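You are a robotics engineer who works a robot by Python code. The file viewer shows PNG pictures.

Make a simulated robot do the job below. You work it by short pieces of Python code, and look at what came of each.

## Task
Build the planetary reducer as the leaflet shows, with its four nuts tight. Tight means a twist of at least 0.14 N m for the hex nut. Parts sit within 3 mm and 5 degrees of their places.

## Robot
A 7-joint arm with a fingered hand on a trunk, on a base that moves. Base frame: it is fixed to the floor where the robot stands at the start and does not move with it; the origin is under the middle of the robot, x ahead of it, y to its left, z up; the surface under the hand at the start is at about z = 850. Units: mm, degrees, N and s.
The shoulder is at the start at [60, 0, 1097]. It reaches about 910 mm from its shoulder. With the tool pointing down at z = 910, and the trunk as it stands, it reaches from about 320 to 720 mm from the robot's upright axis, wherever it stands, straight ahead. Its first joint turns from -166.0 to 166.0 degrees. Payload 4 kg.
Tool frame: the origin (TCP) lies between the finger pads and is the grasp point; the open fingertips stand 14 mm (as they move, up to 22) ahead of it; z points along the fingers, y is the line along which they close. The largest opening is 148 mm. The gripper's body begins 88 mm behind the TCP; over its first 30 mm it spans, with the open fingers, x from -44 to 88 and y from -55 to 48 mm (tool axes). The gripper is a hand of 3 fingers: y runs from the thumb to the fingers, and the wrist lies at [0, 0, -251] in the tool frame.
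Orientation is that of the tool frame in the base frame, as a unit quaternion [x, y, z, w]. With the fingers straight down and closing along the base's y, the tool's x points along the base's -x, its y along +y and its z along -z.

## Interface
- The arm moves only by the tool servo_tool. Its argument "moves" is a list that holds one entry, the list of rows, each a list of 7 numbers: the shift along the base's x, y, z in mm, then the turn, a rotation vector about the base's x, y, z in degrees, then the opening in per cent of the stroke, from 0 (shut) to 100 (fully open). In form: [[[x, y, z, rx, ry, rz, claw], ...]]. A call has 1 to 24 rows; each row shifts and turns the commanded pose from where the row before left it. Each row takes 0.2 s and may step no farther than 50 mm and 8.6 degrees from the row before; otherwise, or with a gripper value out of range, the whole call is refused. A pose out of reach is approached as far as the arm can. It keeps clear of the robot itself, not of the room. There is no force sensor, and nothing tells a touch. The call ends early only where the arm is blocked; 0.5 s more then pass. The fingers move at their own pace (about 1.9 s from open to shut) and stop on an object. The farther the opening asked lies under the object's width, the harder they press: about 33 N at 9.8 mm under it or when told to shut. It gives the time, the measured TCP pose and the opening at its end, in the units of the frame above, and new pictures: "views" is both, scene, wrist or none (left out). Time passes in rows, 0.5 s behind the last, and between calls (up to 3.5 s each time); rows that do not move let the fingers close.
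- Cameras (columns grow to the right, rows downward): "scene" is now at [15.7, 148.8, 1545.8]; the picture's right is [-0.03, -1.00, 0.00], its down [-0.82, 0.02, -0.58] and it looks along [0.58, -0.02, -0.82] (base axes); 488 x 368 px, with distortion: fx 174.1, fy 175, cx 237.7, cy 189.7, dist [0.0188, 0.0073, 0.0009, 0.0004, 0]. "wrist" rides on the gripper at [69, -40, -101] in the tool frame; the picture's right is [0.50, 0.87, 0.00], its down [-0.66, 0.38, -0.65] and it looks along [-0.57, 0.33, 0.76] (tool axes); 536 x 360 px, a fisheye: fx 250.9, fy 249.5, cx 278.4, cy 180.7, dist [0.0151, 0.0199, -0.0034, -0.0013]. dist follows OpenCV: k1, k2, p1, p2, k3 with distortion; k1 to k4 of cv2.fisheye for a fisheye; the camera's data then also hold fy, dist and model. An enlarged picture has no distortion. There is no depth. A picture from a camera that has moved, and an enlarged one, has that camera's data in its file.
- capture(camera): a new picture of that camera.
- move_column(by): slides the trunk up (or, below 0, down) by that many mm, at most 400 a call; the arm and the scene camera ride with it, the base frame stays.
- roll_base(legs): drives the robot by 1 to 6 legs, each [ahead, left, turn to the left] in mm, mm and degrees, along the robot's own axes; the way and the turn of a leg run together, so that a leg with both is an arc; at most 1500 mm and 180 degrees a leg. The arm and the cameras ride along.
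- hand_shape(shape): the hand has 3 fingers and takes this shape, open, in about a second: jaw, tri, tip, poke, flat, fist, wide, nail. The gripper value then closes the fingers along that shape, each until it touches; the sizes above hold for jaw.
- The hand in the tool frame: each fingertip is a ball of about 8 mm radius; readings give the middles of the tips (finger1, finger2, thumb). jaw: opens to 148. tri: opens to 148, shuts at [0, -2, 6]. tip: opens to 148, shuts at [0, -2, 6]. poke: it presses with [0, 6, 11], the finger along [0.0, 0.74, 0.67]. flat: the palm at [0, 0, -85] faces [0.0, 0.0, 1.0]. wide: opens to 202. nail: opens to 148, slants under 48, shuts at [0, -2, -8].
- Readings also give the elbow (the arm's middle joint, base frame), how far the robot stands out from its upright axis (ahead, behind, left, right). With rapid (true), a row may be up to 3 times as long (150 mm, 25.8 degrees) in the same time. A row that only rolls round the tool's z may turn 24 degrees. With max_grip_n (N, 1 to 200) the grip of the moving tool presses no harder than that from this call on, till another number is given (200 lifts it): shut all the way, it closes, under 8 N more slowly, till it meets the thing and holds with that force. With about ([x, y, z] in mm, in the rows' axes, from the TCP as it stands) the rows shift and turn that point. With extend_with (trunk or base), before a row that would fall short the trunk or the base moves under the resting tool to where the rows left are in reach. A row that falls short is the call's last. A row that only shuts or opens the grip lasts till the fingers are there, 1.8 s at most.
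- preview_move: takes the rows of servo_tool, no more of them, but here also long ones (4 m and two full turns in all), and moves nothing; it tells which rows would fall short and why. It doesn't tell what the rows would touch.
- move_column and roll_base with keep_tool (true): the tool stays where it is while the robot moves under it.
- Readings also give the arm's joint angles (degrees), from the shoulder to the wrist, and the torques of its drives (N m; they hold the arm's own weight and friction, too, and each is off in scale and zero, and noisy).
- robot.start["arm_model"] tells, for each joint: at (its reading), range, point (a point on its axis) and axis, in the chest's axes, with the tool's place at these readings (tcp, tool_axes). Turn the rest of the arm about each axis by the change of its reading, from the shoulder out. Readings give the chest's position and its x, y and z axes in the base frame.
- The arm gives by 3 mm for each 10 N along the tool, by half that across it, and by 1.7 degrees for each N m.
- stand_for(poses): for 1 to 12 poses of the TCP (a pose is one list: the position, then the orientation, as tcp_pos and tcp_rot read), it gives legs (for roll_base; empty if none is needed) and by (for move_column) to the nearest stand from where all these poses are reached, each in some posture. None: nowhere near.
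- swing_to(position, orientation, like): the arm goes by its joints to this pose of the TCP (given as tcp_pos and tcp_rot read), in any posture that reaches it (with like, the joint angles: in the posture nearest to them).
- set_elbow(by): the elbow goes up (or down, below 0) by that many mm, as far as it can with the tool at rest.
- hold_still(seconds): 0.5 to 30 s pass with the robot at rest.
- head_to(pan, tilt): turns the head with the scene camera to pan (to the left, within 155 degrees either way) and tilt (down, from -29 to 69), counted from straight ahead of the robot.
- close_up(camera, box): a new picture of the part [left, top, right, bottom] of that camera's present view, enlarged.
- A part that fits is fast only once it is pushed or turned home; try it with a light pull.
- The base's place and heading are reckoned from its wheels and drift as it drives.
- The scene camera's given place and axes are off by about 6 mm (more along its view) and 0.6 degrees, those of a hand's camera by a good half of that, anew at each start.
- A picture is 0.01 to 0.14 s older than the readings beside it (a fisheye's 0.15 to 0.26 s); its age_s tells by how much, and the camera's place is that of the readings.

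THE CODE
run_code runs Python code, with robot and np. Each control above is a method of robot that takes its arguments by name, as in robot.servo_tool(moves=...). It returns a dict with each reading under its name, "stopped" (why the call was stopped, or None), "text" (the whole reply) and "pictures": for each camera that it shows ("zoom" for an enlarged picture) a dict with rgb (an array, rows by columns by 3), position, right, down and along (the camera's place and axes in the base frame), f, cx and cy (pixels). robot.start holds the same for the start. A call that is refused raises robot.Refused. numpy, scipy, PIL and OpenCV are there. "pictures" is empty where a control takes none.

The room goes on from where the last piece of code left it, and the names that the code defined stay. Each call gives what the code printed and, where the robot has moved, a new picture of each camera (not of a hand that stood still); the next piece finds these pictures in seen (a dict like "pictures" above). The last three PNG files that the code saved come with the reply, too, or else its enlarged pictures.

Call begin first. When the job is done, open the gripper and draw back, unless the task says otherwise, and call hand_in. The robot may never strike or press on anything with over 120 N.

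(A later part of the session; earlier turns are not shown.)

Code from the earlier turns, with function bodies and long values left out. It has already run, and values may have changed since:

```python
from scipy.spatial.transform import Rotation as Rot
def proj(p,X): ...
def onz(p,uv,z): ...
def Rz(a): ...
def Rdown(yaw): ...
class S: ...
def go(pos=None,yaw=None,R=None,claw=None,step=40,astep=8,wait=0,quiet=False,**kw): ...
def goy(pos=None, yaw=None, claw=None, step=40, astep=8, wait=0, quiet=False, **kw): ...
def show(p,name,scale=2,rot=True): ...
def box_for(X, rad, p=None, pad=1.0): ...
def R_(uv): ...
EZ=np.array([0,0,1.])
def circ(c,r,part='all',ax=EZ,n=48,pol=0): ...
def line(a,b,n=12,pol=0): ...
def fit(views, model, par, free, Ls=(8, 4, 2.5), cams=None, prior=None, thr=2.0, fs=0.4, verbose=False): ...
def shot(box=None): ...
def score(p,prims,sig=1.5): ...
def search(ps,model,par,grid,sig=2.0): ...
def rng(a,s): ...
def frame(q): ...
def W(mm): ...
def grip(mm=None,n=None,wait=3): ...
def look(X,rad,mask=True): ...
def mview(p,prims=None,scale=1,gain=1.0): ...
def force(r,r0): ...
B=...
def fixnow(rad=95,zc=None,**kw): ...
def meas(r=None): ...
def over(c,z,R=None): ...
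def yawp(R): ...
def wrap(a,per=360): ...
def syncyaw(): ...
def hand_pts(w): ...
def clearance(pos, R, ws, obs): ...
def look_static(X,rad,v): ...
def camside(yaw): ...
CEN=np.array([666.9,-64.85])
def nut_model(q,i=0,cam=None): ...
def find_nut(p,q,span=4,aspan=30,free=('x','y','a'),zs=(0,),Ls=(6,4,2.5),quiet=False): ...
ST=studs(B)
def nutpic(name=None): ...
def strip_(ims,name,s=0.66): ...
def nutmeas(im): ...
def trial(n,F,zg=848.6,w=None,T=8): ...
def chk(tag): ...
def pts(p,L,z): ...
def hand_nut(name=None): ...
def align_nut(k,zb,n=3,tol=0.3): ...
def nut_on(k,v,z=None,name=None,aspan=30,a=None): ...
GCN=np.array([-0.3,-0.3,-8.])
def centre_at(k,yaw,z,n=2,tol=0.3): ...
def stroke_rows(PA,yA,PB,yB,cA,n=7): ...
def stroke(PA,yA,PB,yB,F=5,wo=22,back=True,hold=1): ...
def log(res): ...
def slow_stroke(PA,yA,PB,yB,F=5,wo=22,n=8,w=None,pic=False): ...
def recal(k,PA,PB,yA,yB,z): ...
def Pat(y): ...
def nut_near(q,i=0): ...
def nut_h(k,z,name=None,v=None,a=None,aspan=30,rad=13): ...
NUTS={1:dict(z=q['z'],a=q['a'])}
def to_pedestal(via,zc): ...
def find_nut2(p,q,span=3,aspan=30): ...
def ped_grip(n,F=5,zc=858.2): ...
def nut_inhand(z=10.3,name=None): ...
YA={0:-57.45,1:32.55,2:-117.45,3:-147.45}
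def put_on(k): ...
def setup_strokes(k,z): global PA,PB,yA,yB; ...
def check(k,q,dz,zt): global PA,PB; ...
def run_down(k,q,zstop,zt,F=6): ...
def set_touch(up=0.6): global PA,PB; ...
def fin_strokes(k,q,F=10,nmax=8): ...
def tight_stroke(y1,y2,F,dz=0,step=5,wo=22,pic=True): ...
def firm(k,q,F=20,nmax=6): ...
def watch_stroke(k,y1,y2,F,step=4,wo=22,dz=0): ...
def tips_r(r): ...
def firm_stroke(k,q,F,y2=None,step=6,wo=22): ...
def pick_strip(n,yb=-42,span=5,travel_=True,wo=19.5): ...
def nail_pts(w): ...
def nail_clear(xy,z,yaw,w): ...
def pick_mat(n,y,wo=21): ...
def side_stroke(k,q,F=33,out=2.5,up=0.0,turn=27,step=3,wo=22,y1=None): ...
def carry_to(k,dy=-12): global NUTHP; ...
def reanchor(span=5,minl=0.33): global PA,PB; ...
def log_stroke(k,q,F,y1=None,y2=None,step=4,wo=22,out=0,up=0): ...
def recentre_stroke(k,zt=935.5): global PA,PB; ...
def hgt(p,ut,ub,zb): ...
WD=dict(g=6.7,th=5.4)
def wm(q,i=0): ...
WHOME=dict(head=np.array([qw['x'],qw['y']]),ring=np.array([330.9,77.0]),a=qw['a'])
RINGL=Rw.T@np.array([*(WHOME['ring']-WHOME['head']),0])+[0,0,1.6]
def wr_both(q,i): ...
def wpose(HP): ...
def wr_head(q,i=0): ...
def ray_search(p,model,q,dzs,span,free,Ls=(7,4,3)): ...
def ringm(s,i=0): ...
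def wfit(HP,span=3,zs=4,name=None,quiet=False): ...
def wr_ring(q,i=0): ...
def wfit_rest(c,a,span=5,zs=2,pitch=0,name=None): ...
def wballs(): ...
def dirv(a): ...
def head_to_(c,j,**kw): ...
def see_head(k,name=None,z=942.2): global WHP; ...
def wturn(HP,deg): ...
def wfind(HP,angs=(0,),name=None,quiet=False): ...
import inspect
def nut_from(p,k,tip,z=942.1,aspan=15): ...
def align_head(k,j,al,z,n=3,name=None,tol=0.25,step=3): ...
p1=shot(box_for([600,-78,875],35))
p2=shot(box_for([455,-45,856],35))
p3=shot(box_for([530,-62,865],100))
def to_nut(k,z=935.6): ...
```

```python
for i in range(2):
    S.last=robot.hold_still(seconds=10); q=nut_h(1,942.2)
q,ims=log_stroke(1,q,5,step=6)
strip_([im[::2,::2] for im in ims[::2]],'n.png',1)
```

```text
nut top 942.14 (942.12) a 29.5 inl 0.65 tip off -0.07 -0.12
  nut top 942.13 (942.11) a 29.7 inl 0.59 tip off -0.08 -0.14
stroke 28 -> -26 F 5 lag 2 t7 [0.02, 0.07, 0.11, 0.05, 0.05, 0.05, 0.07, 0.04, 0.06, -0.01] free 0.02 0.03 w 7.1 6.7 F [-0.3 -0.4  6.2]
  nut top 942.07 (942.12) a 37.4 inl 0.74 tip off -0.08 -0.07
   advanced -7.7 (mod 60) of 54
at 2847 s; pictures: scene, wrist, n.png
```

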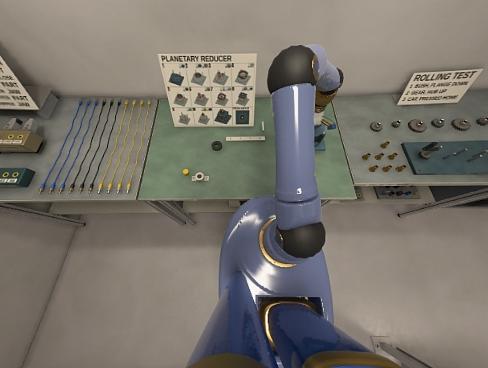

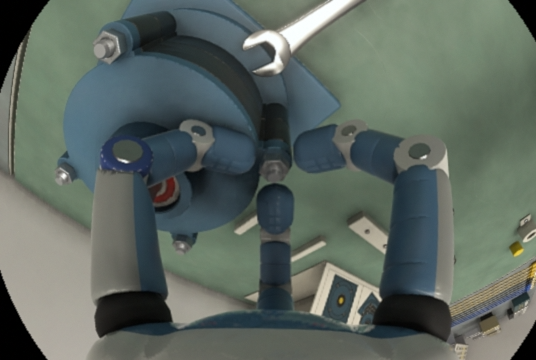

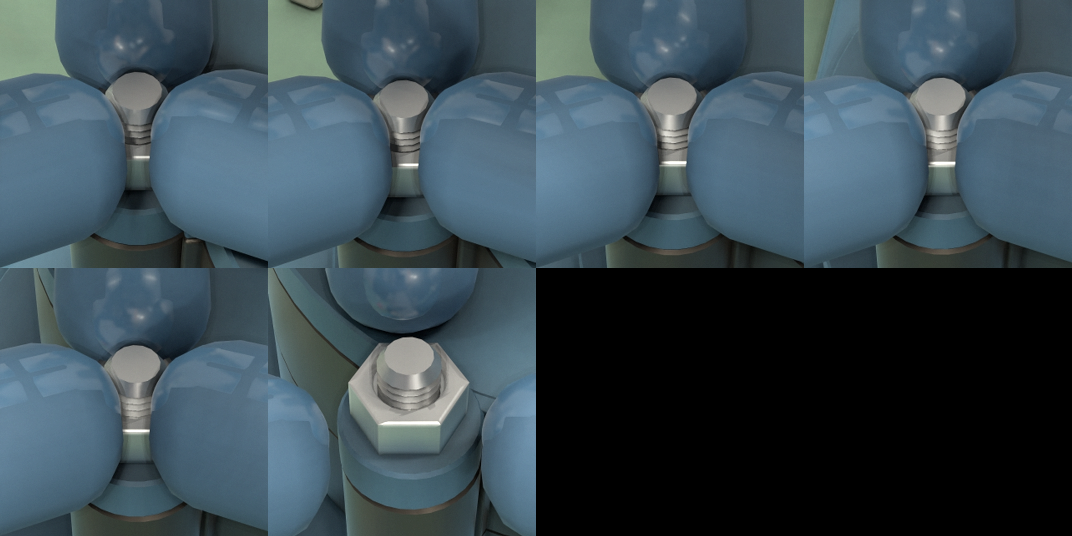

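```python
q,ims=log_stroke(1,q,10,step=6)
strip_([im[::2,::2] for im in ims],'n.png',1)
```

```text
stroke 33 -> -26 F 10 lag 5 t7 [0.06, 0.01, 0.07, 0.03, 0.04, 0.01, 0.08, 0.07, 0.06, 0.02, 0.08] free 0.06 0.04 w 6.3 7.5 F [0.3 1.1 0.7]
   shift [ 0.22  1.23 -0.19]
  nut top 941.99 (942.03) a 35.9 inl 0.59 tip off -0.03 -0.07
   advanced 1.5 (mod 60) of 58
at 2868 s; pictures: scene, wrist, n.png
```

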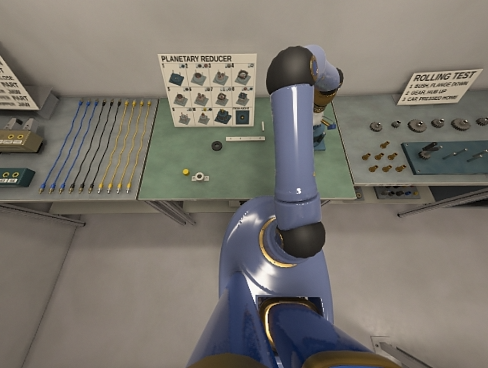

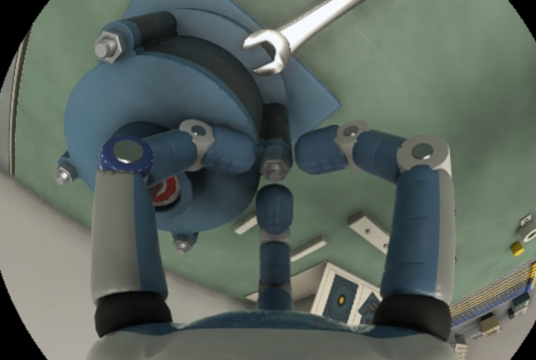

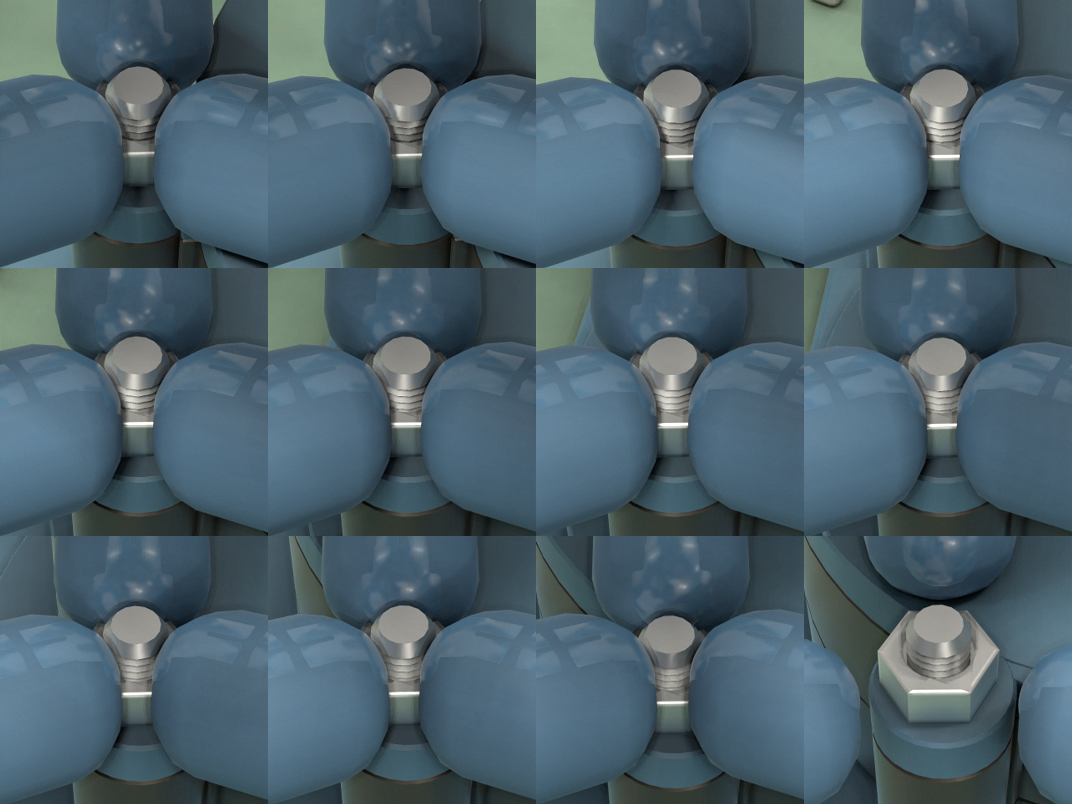

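```python
q,ims=log_stroke(1,q,10,step=6)
strip_([im[::2,::2] for im in ims],'n.png',1)
```

```text
stroke 33 -> -26 F 10 lag 3 t7 [0.04, 0.08, 0.14, 0.13, 0.09, 0.14, 0.18, 0.18, 0.08, 0.14, 0.16] free 0.02 0.05 w 7.6 7.0 F [ 0.7 -0.1  5.4]
   shift [ 0.21  0.9  -0.61]
  nut top 942.55 (942.38) a 44.8 inl 0.57 tip off -0.04 -0.11
   advanced -8.9 (mod 60) of 58
at 2881 s; pictures: scene, wrist, n.png
```

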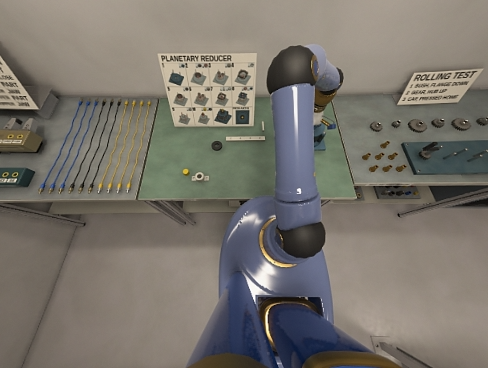

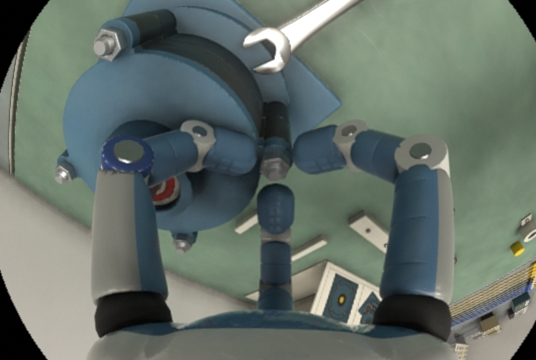

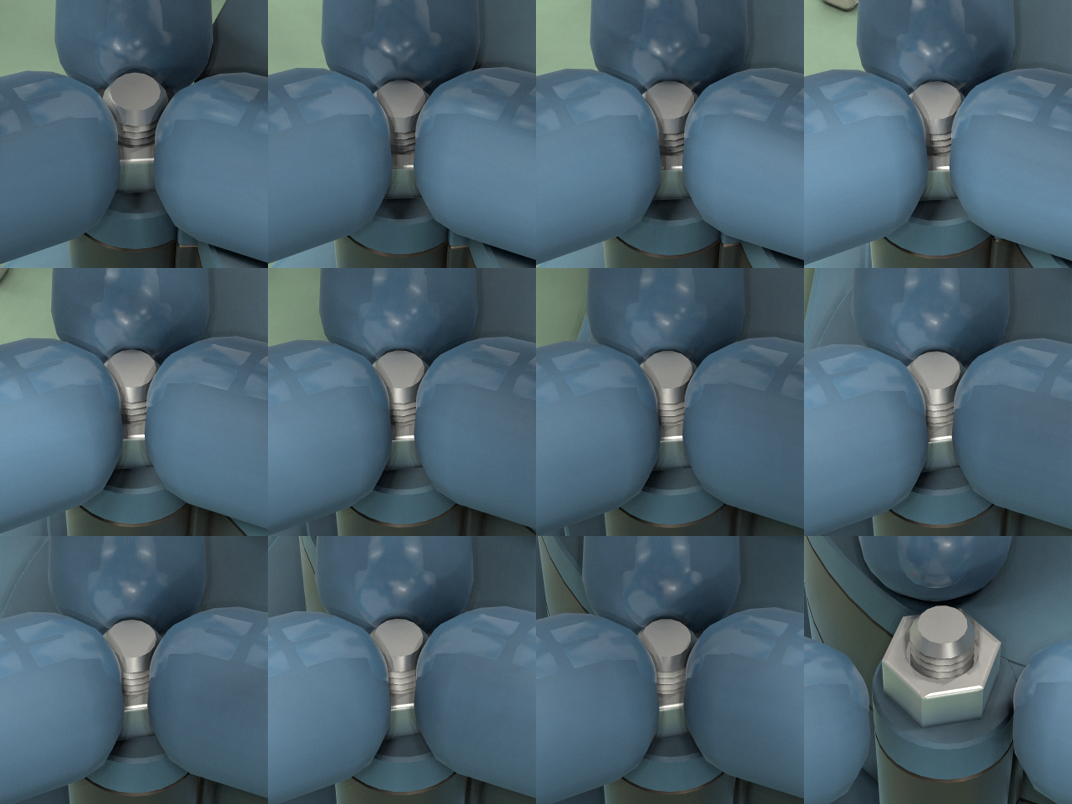

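```python
def nut_a(k,a,z=941.9,v=None,aspan=30,name=None):
    v=v or fixnow(quiet=True,zc=905); p=look_static([*ST[k],942],13,v); p['mask']=None
    tipm=lambda q,i:[circ([q['x'],q['y'],B['zt']],B['rt'],n=40)]
    s,_,inf=fit([p],tipm,dict(x=ST[k][0],y=ST[k][1]),['x','y'],Ls=(5,3))
    q=find_nut(p,dict(x=s['x'],y=s['y'],z=z,a=a),span=0.1,aspan=aspan,zs=rng(0.75,0.25),free=('z','a'),Ls=(5,3),quiet=True)
    S.im=mview(p,nut_model(q)+tipm(s,0),gain=1.4)[::-1,::-1]; S.raw=np.clip(np.asarray(p['rgb'])*1.4,0,255).astype(np.uint8)[::-1,::-1]; S.pn=p
    return q
ims=[]
for i in range(7):
    q=nut_a(1,44); print(S.last['clock'],'a %.1f z %.2f inl %.2f'%(q['a']%60,q['z'],q['inl'])); ims.append(S.raw)
    if i<6: S.last=robot.hold_still(seconds=10)
strip_([ims[0],ims[-1],S.im],'n.png',1)
```

```text
2881.0 a 45.4 z 942.01 inl 0.60
2891.3 a 46.8 z 942.04 inl 0.54
2901.3 a 47.7 z 942.05 inl 0.56
2911.3 a 48.2 z 942.43 inl 0.33
2921.3 a 48.2 z 942.42 inl 0.33
2931.3 a 48.4 z 942.45 inl 0.30
2941.3 a 48.5 z 942.45 inl 0.34
at 2941 s; pictures: scene, wrist, n.png
```

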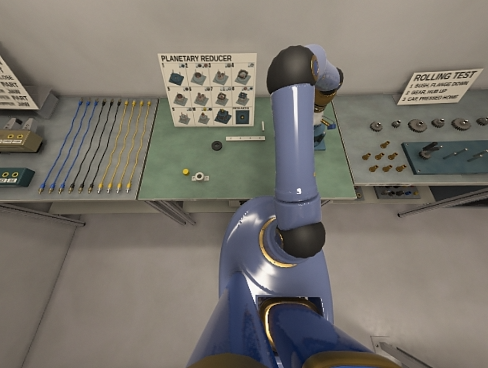

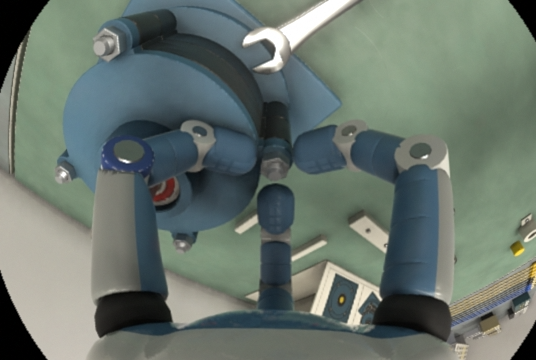

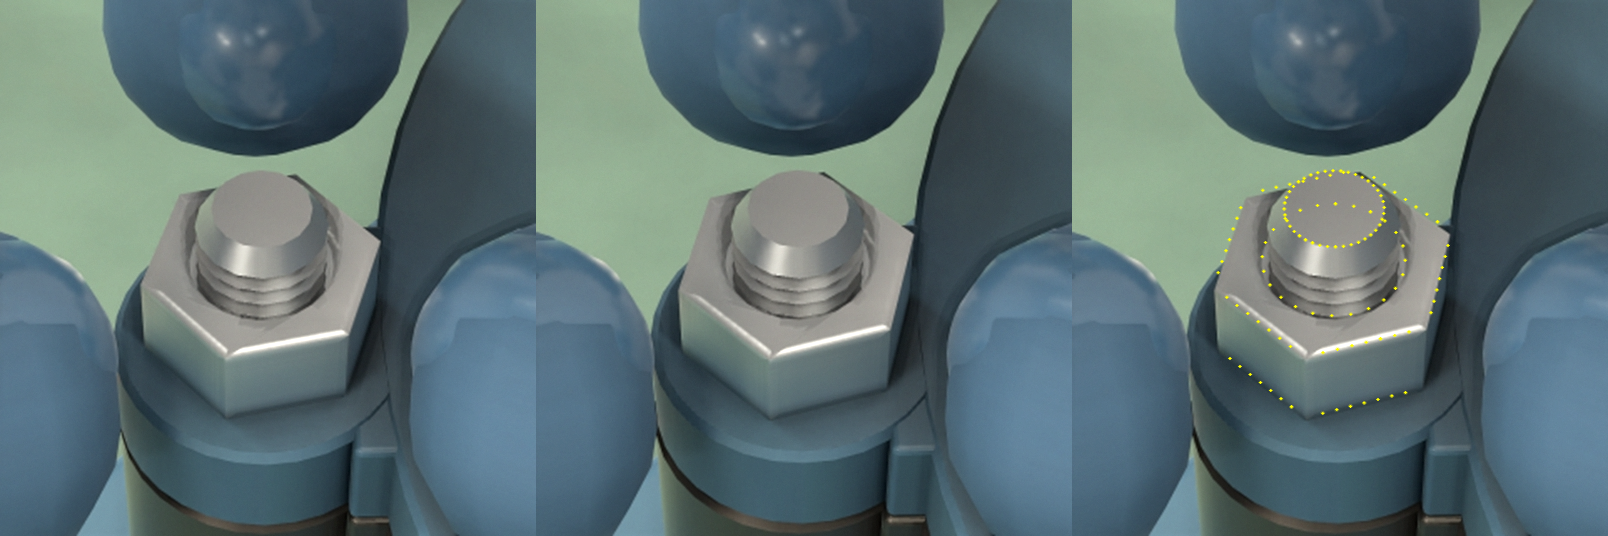

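```python
NUTS[1]['a']=48.6; NUTS[1]['z']=942.0
goy(S.pos+[0,0,12],step=4,quiet=True); goy(np.r_[S.pos[:2],1012],quiet=True)
goy(np.array([510,-80,1012.]),yaw=-8,quiet=True,wait=2)
S.last=robot.hand_shape(shape='jaw'); S.claw=100
S.pos=S.pos+(meas()[0]-S.pos)*0
goy(claw=W(60),wait=6); goy(np.array([510,-80,950.]),wait=3)
RINGL0=RINGL.copy(); RINGL=np.array([-145.94,-39.08,1.6])
p=shot(box_for([525,-75,868],100)); show(p['rgb'],'w.png',1.5); print(S.last['fingertips'])
for X in ([597,-78,884],[448,-73,859]): print(pts(p,np.array([X])) if False else proj(p,np.array([X])))
```

```text
t=2949 cmd [ 510.  -80. 1012.] yaw -8.0 | err [-0.2   0.15  0.1 ] [ 0.32 -0.37 -0.72] | w 59.5 | stop None
t=2950 cmd [510. -80. 950.] yaw -8.0 | err [-0.5   0.95 -0.1 ] [ 0.32 -0.37 -0.72] | w 59.5 | stop None
[[32.3, 19.1, 6.4], [-31.9, 18.7, 6.4], [-0.5, -38.1, 6.0]]
[[212.96 443.91]]
[[350.58 125.8 ]]
at 2950 s; pictures: scene, wrist, w.png
```

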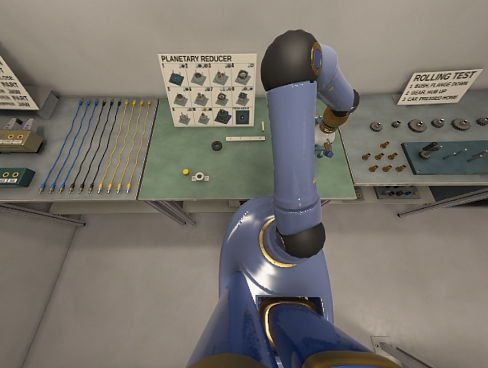

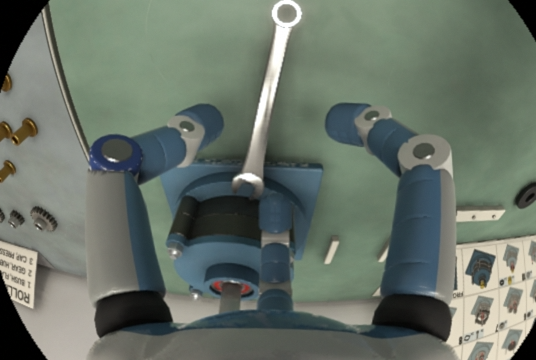

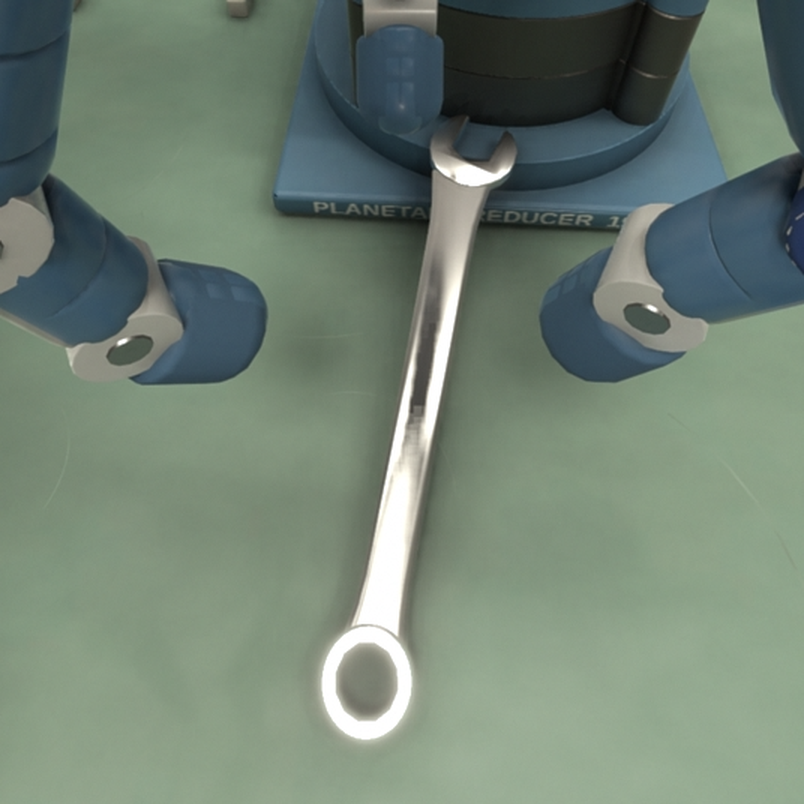

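```python
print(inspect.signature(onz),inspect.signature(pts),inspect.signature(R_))
h=onz(p,R_(np.array([[478/1.5,143/1.5]])),884.5); r_=onz(p,R_(np.array([[367/1.5,682/1.5]])),859.5); print(h,r_,np.linalg.norm(h-r_))
h=np.ravel(h); r_=np.ravel(r_); d=h-r_; az=np.degrees(np.arctan2(d[1],d[0])); print(az)
def wrest(c,az,pitch,name=None,span=4,zs=2):
    side=np.sign(RINGL[1]); R=Rz(az)@Rot.from_euler('y',-pitch,degrees=True).as_matrix()@Rz(15*side)
    HP=wfit((S.R.T@(np.array(c)-S.pos),S.R.T@R),span=span,zs=zs,name=name); c,R=frame(S.wq); ring=c+R@RINGL; hc=c+R@[WD['cx'],0,0]
    d=(hc-(ring-1.6*R[:,2])); d/=np.linalg.norm(d); print('   head',np.round(c,1),'ring',np.round(ring,1),'dir %.1f pitch %.1f'%(np.degrees(np.arctan2(d[1],d[0])),np.degrees(np.arcsin(d[2])))); return c,R,hc,d
c,Rw,hc,dw=wrest(h,az,10.3,'w.png')
```

```text
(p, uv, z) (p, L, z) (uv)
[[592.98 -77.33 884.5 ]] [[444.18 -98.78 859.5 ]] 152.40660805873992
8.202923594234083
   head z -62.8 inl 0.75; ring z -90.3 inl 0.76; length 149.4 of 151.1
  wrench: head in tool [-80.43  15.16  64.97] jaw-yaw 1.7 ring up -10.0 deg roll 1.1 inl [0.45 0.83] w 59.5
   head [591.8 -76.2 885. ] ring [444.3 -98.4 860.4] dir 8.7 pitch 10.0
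at 2950 s; pictures: w.png
```

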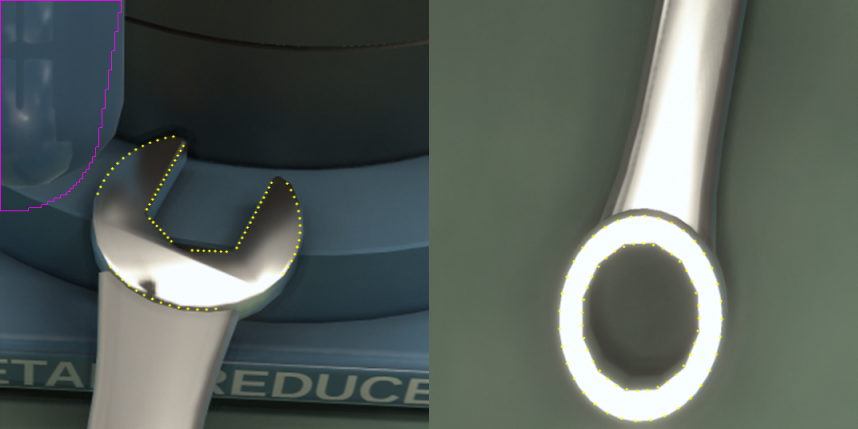

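```python
az=np.degrees(np.arctan2(dw[1],dw[0])); pitch=np.degrees(np.arcsin(dw[2]))
G=hc-69*dw-2.8*Rw[:,2]
Rg=Rz(az)@Rot.from_euler('y',-pitch,degrees=True).as_matrix()@Rz(-az)@Rdown(az)
print(G,Rg[:,0],dw)
def Tg(zt): return G-Rg@np.array([0,-3.5,zt])
for w in (34,12):
    u=w/148; tips=np.array([[7+64*u,4+37*u,6.4],[-7-64*u,4+37*u,6.4],[0,-8-74*u,6.2]]); print(w,[(Tg(-1.0)+Rg@t).round(1) for t in tips])
go(Tg(45),R=Rg,claw=W(34),wait=3); syncyaw()
p=shot(box_for(G,45)); S.p=p
ln=[line(G-40*dw+2*Rw[:,2],G+40*dw+2*Rw[:,2],n=20)]
show(mview(p,ln),'w.png',1.3); print(S.last['fingertips'])
```

```text
[523.36 -86.18 870.04] [-0.97 -0.15 -0.17] [0.97 0.15 0.17]
34 [array([501.1, -73.4, 859. ]), array([543.3, -66.9, 866.5]), array([ 527.9, -107.2,  862.9])]
12 [array([511.2, -77.4, 860.6]), array([534.9, -73.8, 864.9]), array([526.2, -96.4, 862.9])]
t=2952 cmd [515.12 -83.9  914.36] yaw 8.7 | err [ 0.38 -0.54  1.04] [ 0.56  0.02 -0.63] | w 33.4 | stop None
[[20.4, 12.0, 5.8], [-20.4, 12.0, 6.0], [0.1, -25.1, 5.9]]
at 2952 s; pictures: scene, wrist, w.png
```

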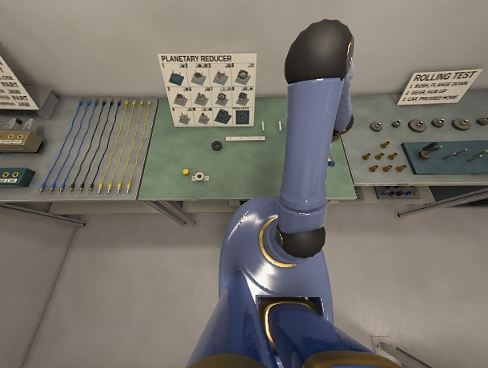

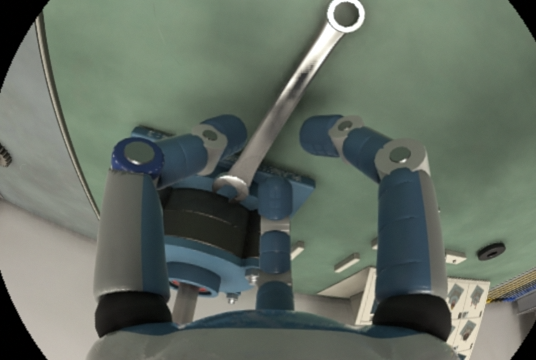

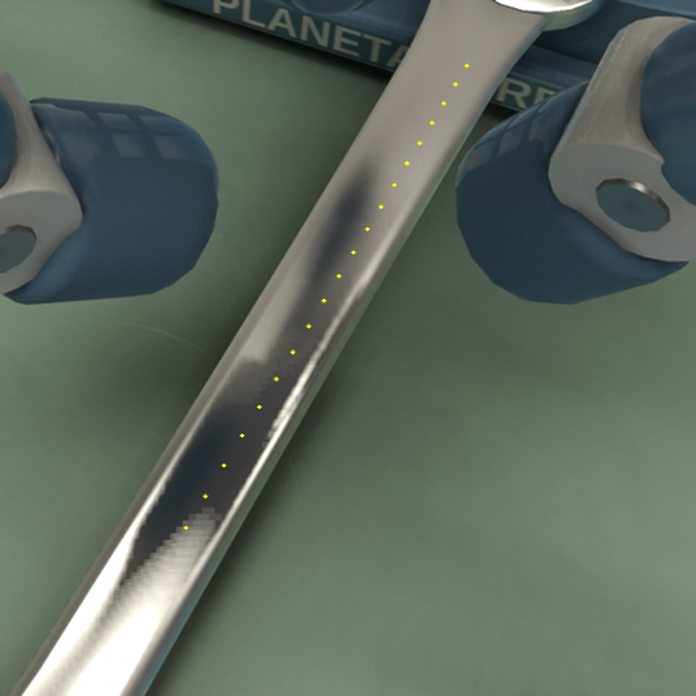

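```python
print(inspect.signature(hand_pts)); P=hand_pts(30); print(np.shape(P), np.asarray(P).min(0), np.asarray(P).max(0))
def hclear(pos,R,w):
    P=np.asarray(hand_pts(w)); X=pos+P[:,:3]@R.T; rr=P[:,3]
    def cy(c,r,zt): return float(np.round((np.sqrt(np.maximum(np.linalg.norm(X[:,:2]-np.asarray(c)[:2],axis=1)-r,0)**2+np.maximum(X[:,2]-zt,0)**2)-rr).min(),1))
    return dict(body=cy(CEN,61,936),studs=min(cy(s,9,947) for s in ST),boss=cy(CEN,28,951.5),shaft=cy(CEN,10,991),flange=cy(CEN,78,879),mat=float(np.round((X[:,2]-rr).min()-850.4,1)))
print(hclear(Tg(-1.5),Rg,28))
```

```text
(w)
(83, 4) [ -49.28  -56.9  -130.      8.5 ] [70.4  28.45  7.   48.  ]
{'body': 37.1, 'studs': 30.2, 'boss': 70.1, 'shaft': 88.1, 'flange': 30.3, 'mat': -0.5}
at 2952 s; pictures: none, as the robot has not moved
```

```python
off=np.array([0,0,0.])
go(Tg(14),claw=W(27),step=12,wait=3,quiet=True); e=meas()[0]-S.pos; print(e)
r0=S.last
go(Tg(-1.0)+[0,0,-e[2]*0.7],step=3,wait=3); print(force(S.last,r0))
p=shot(box_for(G,35)); im0=np.asarray(p['rgb'])[::-1,::-1]
grip(0,8,6)
p=shot(box_for(G,35)); im1=np.asarray(p['rgb'])[::-1,::-1]
strip_([im0,im1],'w.png',1)
```

```text
[-1.43  0.14  2.37]
t=2955 cmd [523.   -82.69 867.39] yaw 8.7 | err [-0.4   0.95 -1.49] [ 0.34  0.   -0.77] | w 27.7 | stop None
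[ 3.78  0.06 -8.33]
  grip w 0.9 [[4.8, -0.7, 5.7], [-4.6, 0.2, 3.9], [0.1, -10.0, 4.5]] stop None
at 2958 s; pictures: scene, wrist, w.png
```

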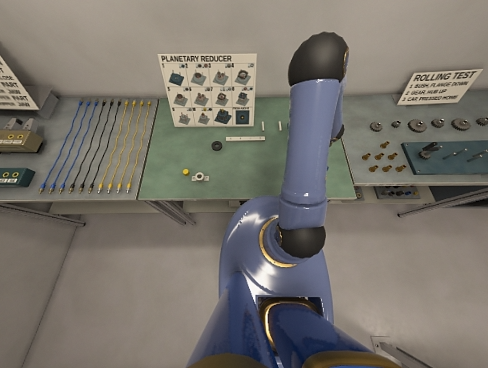

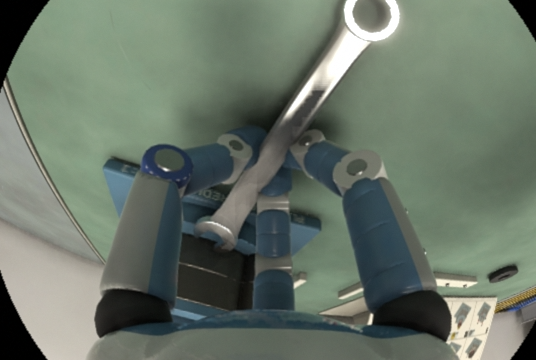

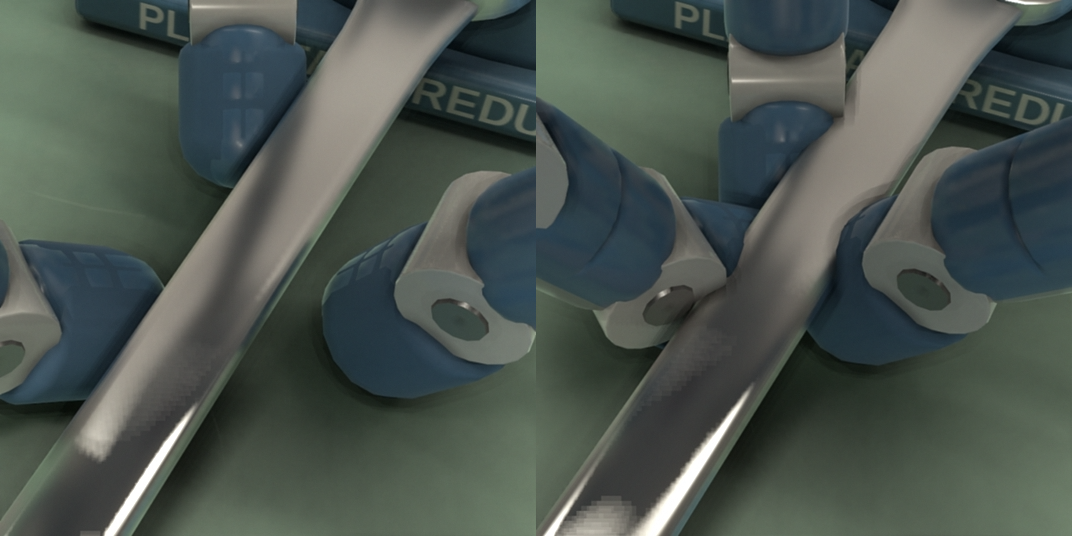

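```python
WHP=(S.R.T@(c-S.pos),S.R.T@Rw); print(WHP[0])
p=look(c,40,mask=False); p2=look(c+Rw@RINGL,40,mask=False)
q=wpose(WHP)
strip_([mview(p,wr_head(q))[::-1,::-1],mview(p2,wr_ring(q))[::-1,::-1]],'w.png',1)
print(S.last['text'])
```

```text
[-70.96  -4.01  -5.43]
clock: 2957.9
tcp_pos: [521.9, -78.8, 865.5]
tcp_rot: [-0.069, 0.994, 0.009, 0.087]
gripper_width: 0.9
shape: jaw
fingertips: [[4.8, -0.7, 5.7], [-4.6, 0.2, 3.9], [0.1, -10.0, 4.5]]
joint angles: [-6.3, 44.4, -38.0, 122.4, 73.5, 29.1, -169.4]
joint torques: [0.12, -13.26, -3.49, -2.92, 0.2, -0.05, 0.03]
elbow: [343.8, 50.3, 1374.0]
joints allow a turn about the tool's z of: [340.0, -130.0]
trunk travel left (down, up): [-592.0, -2.0]
robot x, y, heading: [44.4, -54.5, 17.8]
stands out: [487.0, 341.0, 329.0, 309.0]
chest position: [45.4, -50.9, 1157.3]
chest axes: [[0.9523, 0.3051, -0.0001], [-0.3051, 0.9523, 0.0], [0.0001, 0.0, 1.0]]
head pan, tilt: [0.0, 68.7]
at 2958 s; pictures: w.png
```

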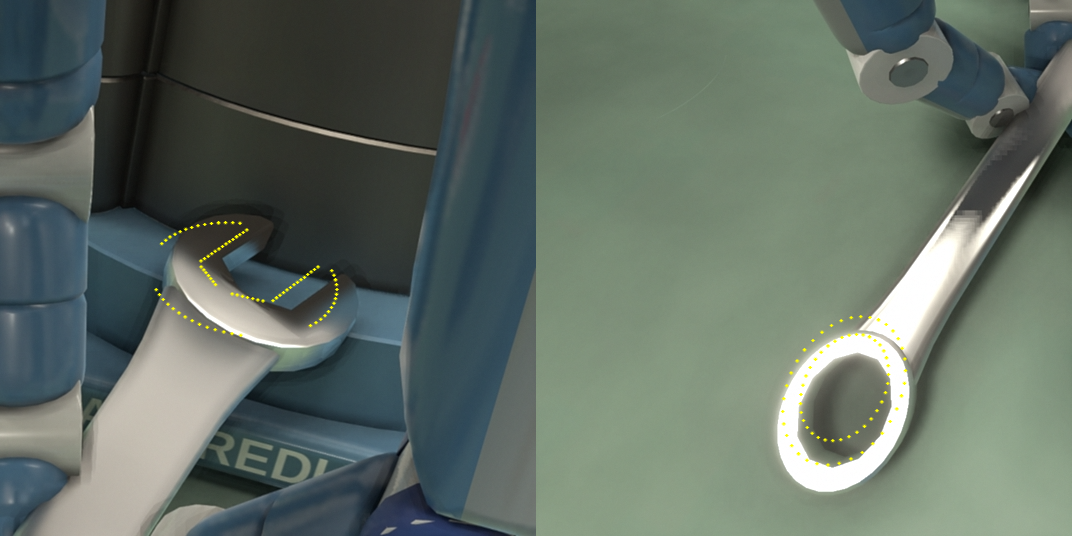

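```python
p=shot(box_for(S.pos+[0,0,6],22)); im1=np.clip(np.asarray(p['rgb'])*1.6,0,255).astype(np.uint8)[::-1,::-1]
T=np.array(S.last['fingertips']); L=[circ(S.pos+S.R@t,8,n=30,ax=np.asarray(p['along'])) for t in T]
im2=mview(p,L,gain=1.6)[::-1,::-1]
strip_([im1,im2],'w.png',1.3)
```

```text
at 2958 s; pictures: w.png
```

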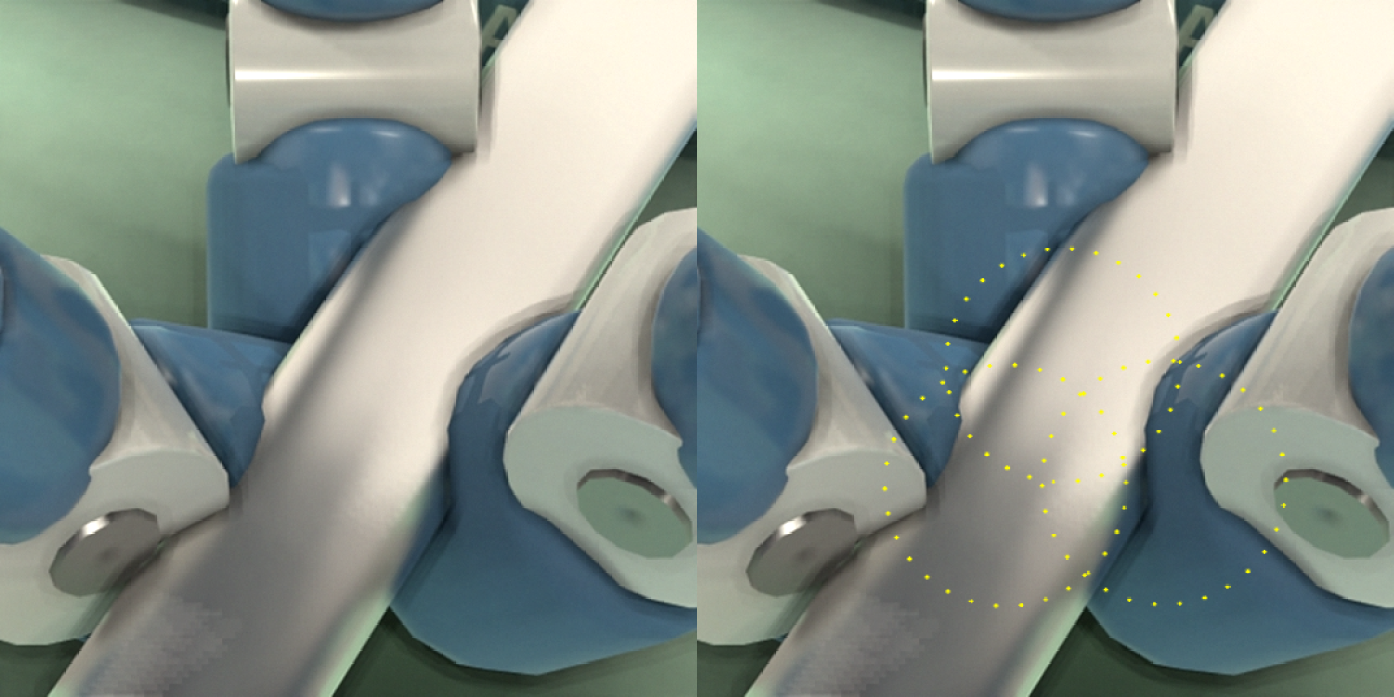

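```python
WHP=wfit(WHP,span=4,zs=4); print(WHP[0])
go(S.pos+[-3,0,12],step=3,wait=3)
WHP=wfit(WHP,span=4,zs=4,name='w.png'); print(S.last['fingertips'])
```

```text
head z 15.6 inl 0.31; ring z -2.2 inl 0.35; length 157.2 of 151.1
  wrench: head in tool [-69.16  -9.84  -7.09] jaw-yaw -15.9 ring up -8.8 deg roll 1.5 inl [0.32 0.36] w 0.9
[-69.16  -9.84  -7.09]
t=2960 cmd [520.   -82.69 879.39] yaw 8.7 | err [-0.    0.35 -1.09] [ 0.34  0.   -0.77] | w 1.3 | stop None
   head z 17.3 inl 0.36; ring z -4.5 inl 0.28; length 155.3 of 151.1
  wrench: head in tool [-69.76  -8.67  -7.05] jaw-yaw -15.6 ring up -7.9 deg roll 0.1 inl [0.26 0.31] w 1.3
[[4.8, -0.7, 5.7], [-4.9, -0.4, 4.5], [0.1, -10.0, 4.5]]
at 2960 s; pictures: scene, wrist, w.png
```

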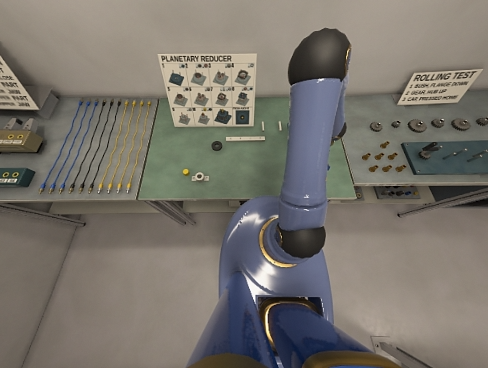

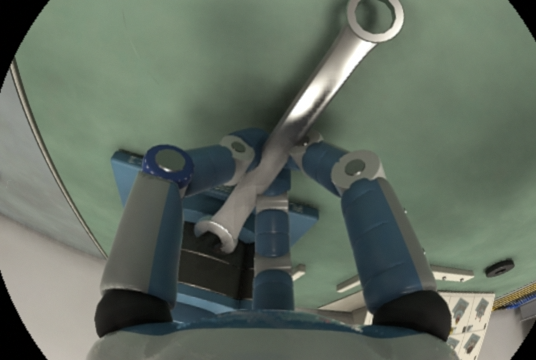

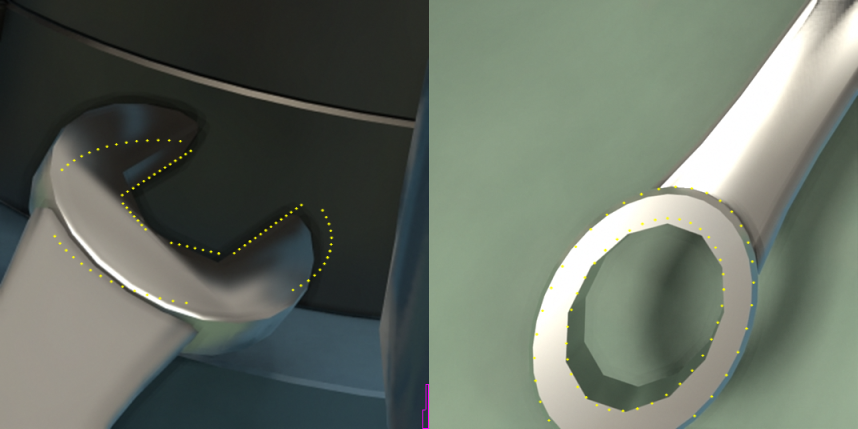

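```python
def wroll(HP,deg):
    c,R=HP; ax=R@RINGL; ax=ax/np.linalg.norm(ax); Q=Rot.from_rotvec(ax*deg,degrees=True).as_matrix(); m=c-2.8*R[:,2]
    return (m+Q@(c-m),Q@R)
def wsearch(HP,rolls,span=5,zs=6,name=None):
    q=wpose(HP); c,R=frame(q); p0=look(c,26,mask=False); C=c+R@RINGL; p1=look(C,22,mask=False); out=[]
    for ro in rolls:
        H=wroll(HP,ro); q=wpose(H); q=search(p0,wr_head,q,dict(x=rng(span,1),y=rng(span,1)),3.); s0=score(p0,wr_head(q),3.)
        c,R=frame(wpose(H)); C=c+R@RINGL; ax=R[:,2]
        rm=lambda s,i=0:[circ([s['x'],s['y'],s['z']],7.33,n=36,ax=ax),circ([s['x'],s['y'],s['z']],10.2,n=36,ax=ax)]
        s=search(p1,rm,dict(x=C[0],y=C[1],z=C[2]),dict(x=rng(span,1),y=rng(span,1)),3.); s1=score(p1,rm(s),3.); out.append((s0+s1,ro,s0,s1,q,s))
    print([(o[1],round(float(o[2]),1),round(float(o[3]),1)) for o in out])
    _,ro,_,_,q,s=max(out,key=lambda o:o[0]); c1,R1=frame(q); d=np.array([s['x'],s['y'],s['z']])-c1; dl=R1@RINGL; Rn=Rot.from_rotvec(np.cross(dl,d)/np.linalg.norm(dl)/np.linalg.norm(d)).as_matrix()@R1
    cam=np.asarray(p0['position'],float); c1=cam+(c1-cam)*np.linalg.norm(dl)/np.linalg.norm(d); a=yawp(Rn); t=Rot.from_matrix(Rn@Rz(-a)).as_rotvec(degrees=True)
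    q2,_,info=fit([p0,p1],wr_both,dict(x=c1[0],y=c1[1],z=c1[2],a=a,tx=t[0],ty=t[1]),['x','y','z','a','tx','ty'],Ls=(12,7,4,3)); c,R=frame(q2); HP=(S.R.T@(c-S.pos),S.R.T@R)
    h=R@RINGL; h[2]=0; h/=np.linalg.norm(h); n=R[:,2]
    print('  wrench: head in tool',np.round(HP[0],2),'ring',np.round(HP[0]+HP[1]@RINGL,1),'jaw-yaw %.1f'%wrap(q2['a']-S.yaw),'ring up %.1f deg'%np.degrees(np.arcsin(-(n@h))),'roll %.1f'%np.degrees(np.arcsin(n@np.cross(EZ,h))),'inl',np.round(info['inl'],2),'w',S.last['gripper_width'])
    S.wq=q2; S.wim=[mview(p0,wr_head(q2))[::-1,::-1],mview(p1,wr_ring(q2))[::-1,::-1]]
    if name: strip_(S.wim,name,0.8)
    return HP
WHP=wsearch(WHP,np.arange(-35,36,7),name='w.png')
```

```text
[(np.int64(-35), 1.7, 3.9), (np.int64(-28), 1.9, 3.6), (np.int64(-21), 2.3, 2.9), (np.int64(-14), 2.3, 3.3), (np.int64(-7), 1.9, 3.8), (np.int64(0), 1.7, 4.0), (np.int64(7), 1.4, 3.5), (np.int64(14), 1.3, 2.8), (np.int64(21), 1.0, 2.6), (np.int64(28), 0.9, 2.3), (np.int64(35), 0.7, 2.0)]
  wrench: head in tool [-69.75  -8.69  -7.  ] ring [ 81.2  -7.  -14.1] jaw-yaw -15.6 ring up -7.9 deg roll 0.1 inl [0.31 0.36] w 1.3
at 2960 s; pictures: w.png
```

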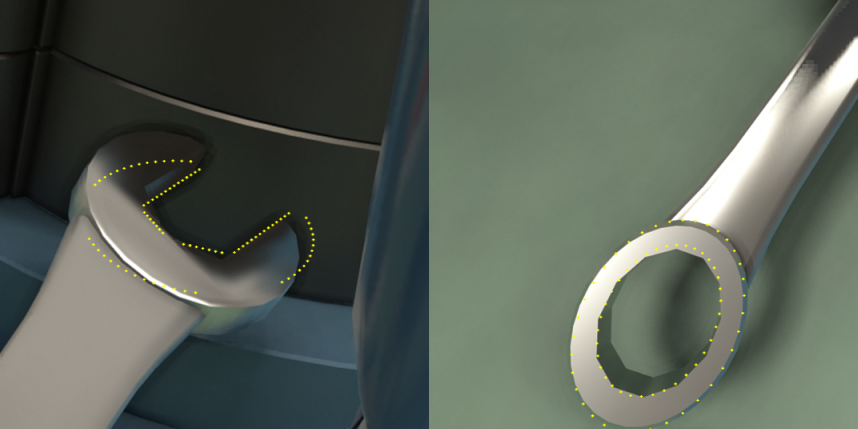

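```python
go(S.pos-55*dirv(8.7)+[0,0,2],step=8,wait=3)
W0=WHP
WHP=wsearch(wroll(W0,-18),np.array([-4.,0,4]),name='w.png')
WHP=wfit(WHP,span=3,zs=4,name='w.png'); print(S.last['fingertips'])
```

```text
t=2962 cmd [465.64 -91.01 881.39] yaw 8.7 | err [-0.43  0.16 -0.29] [ 0.34  0.   -0.77] | w 1.3 | stop None
[(np.float64(-4.0), 3.9, 2.5), (np.float64(0.0), 3.7, 2.7), (np.float64(4.0), 3.3, 2.9)]
  wrench: head in tool [-68.93  -8.5   -8.17] ring [ 82.1  -6.  -10.1] jaw-yaw -14.6 ring up -9.4 deg roll 18.4 inl [0.62 0.79] w 1.3
   head z 20.0 inl 0.61; ring z -0.0 inl 0.31; length 150.0 of 151.1
  wrench: head in tool [-68.94  -8.46  -8.18] jaw-yaw -14.6 ring up -9.4 deg roll 18.4 inl [0.58 0.74] w 1.3
[[4.8, -0.7, 5.7], [-4.9, -0.4, 4.5], [0.1, -10.0, 4.5]]
at 2962 s; pictures: scene, wrist, w.png
```

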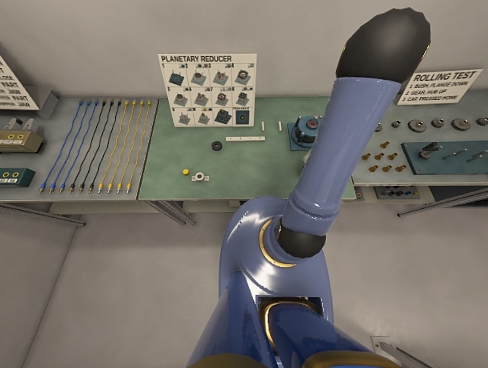

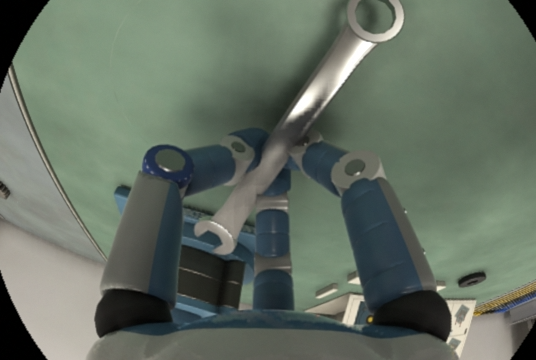

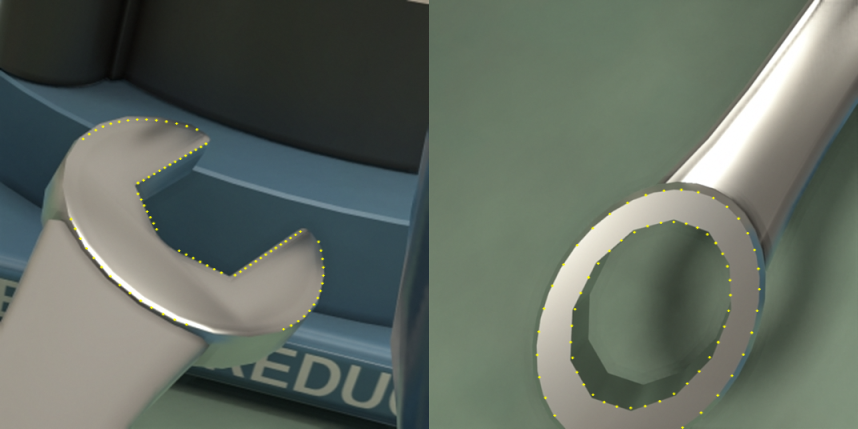

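```python
S.last=robot.hold_still(seconds=30); WHP=wfit(WHP,span=2,zs=2); print(S.last['fingertips'])
grip(0,14,6); WHP=wfit(WHP,span=3,zs=2)
S.last=robot.hold_still(seconds=20); WHP=wfit(WHP,span=2,zs=2,name='w.png'); print(S.last['fingertips'])
```

```text
head z 18.9 inl 0.63; ring z -2.4 inl 0.28; length 152.6 of 151.1
  wrench: head in tool [-68.93  -8.49  -8.17] jaw-yaw -14.6 ring up -9.4 deg roll 18.7 inl [0.58 0.74] w 1.3
[[4.8, -0.7, 5.7], [-4.9, -0.4, 4.5], [0.1, -10.0, 4.5]]
  grip w 0.5 [[4.8, -0.7, 5.7], [-4.9, -0.4, 4.5], [-0.6, -9.1, 4.8]] stop None
   head z 19.6 inl 0.61; ring z -3.4 inl 0.26; length 151.2 of 151.1
  wrench: head in tool [-68.91  -8.17  -8.04] jaw-yaw -14.2 ring up -9.0 deg roll 21.4 inl [0.58 0.67] w 0.5
   head z 18.6 inl 0.60; ring z -1.2 inl 0.26; length 152.4 of 151.1
  wrench: head in tool [-69.6   -7.74  -7.36] jaw-yaw -14.1 ring up -7.8 deg roll 21.1 inl [0.48 0.28] w 0.5
[[4.8, -0.7, 5.7], [-4.9, -0.4, 4.5], [-0.6, -9.1, 4.8]]
at 3013 s; pictures: scene, wrist, w.png
```

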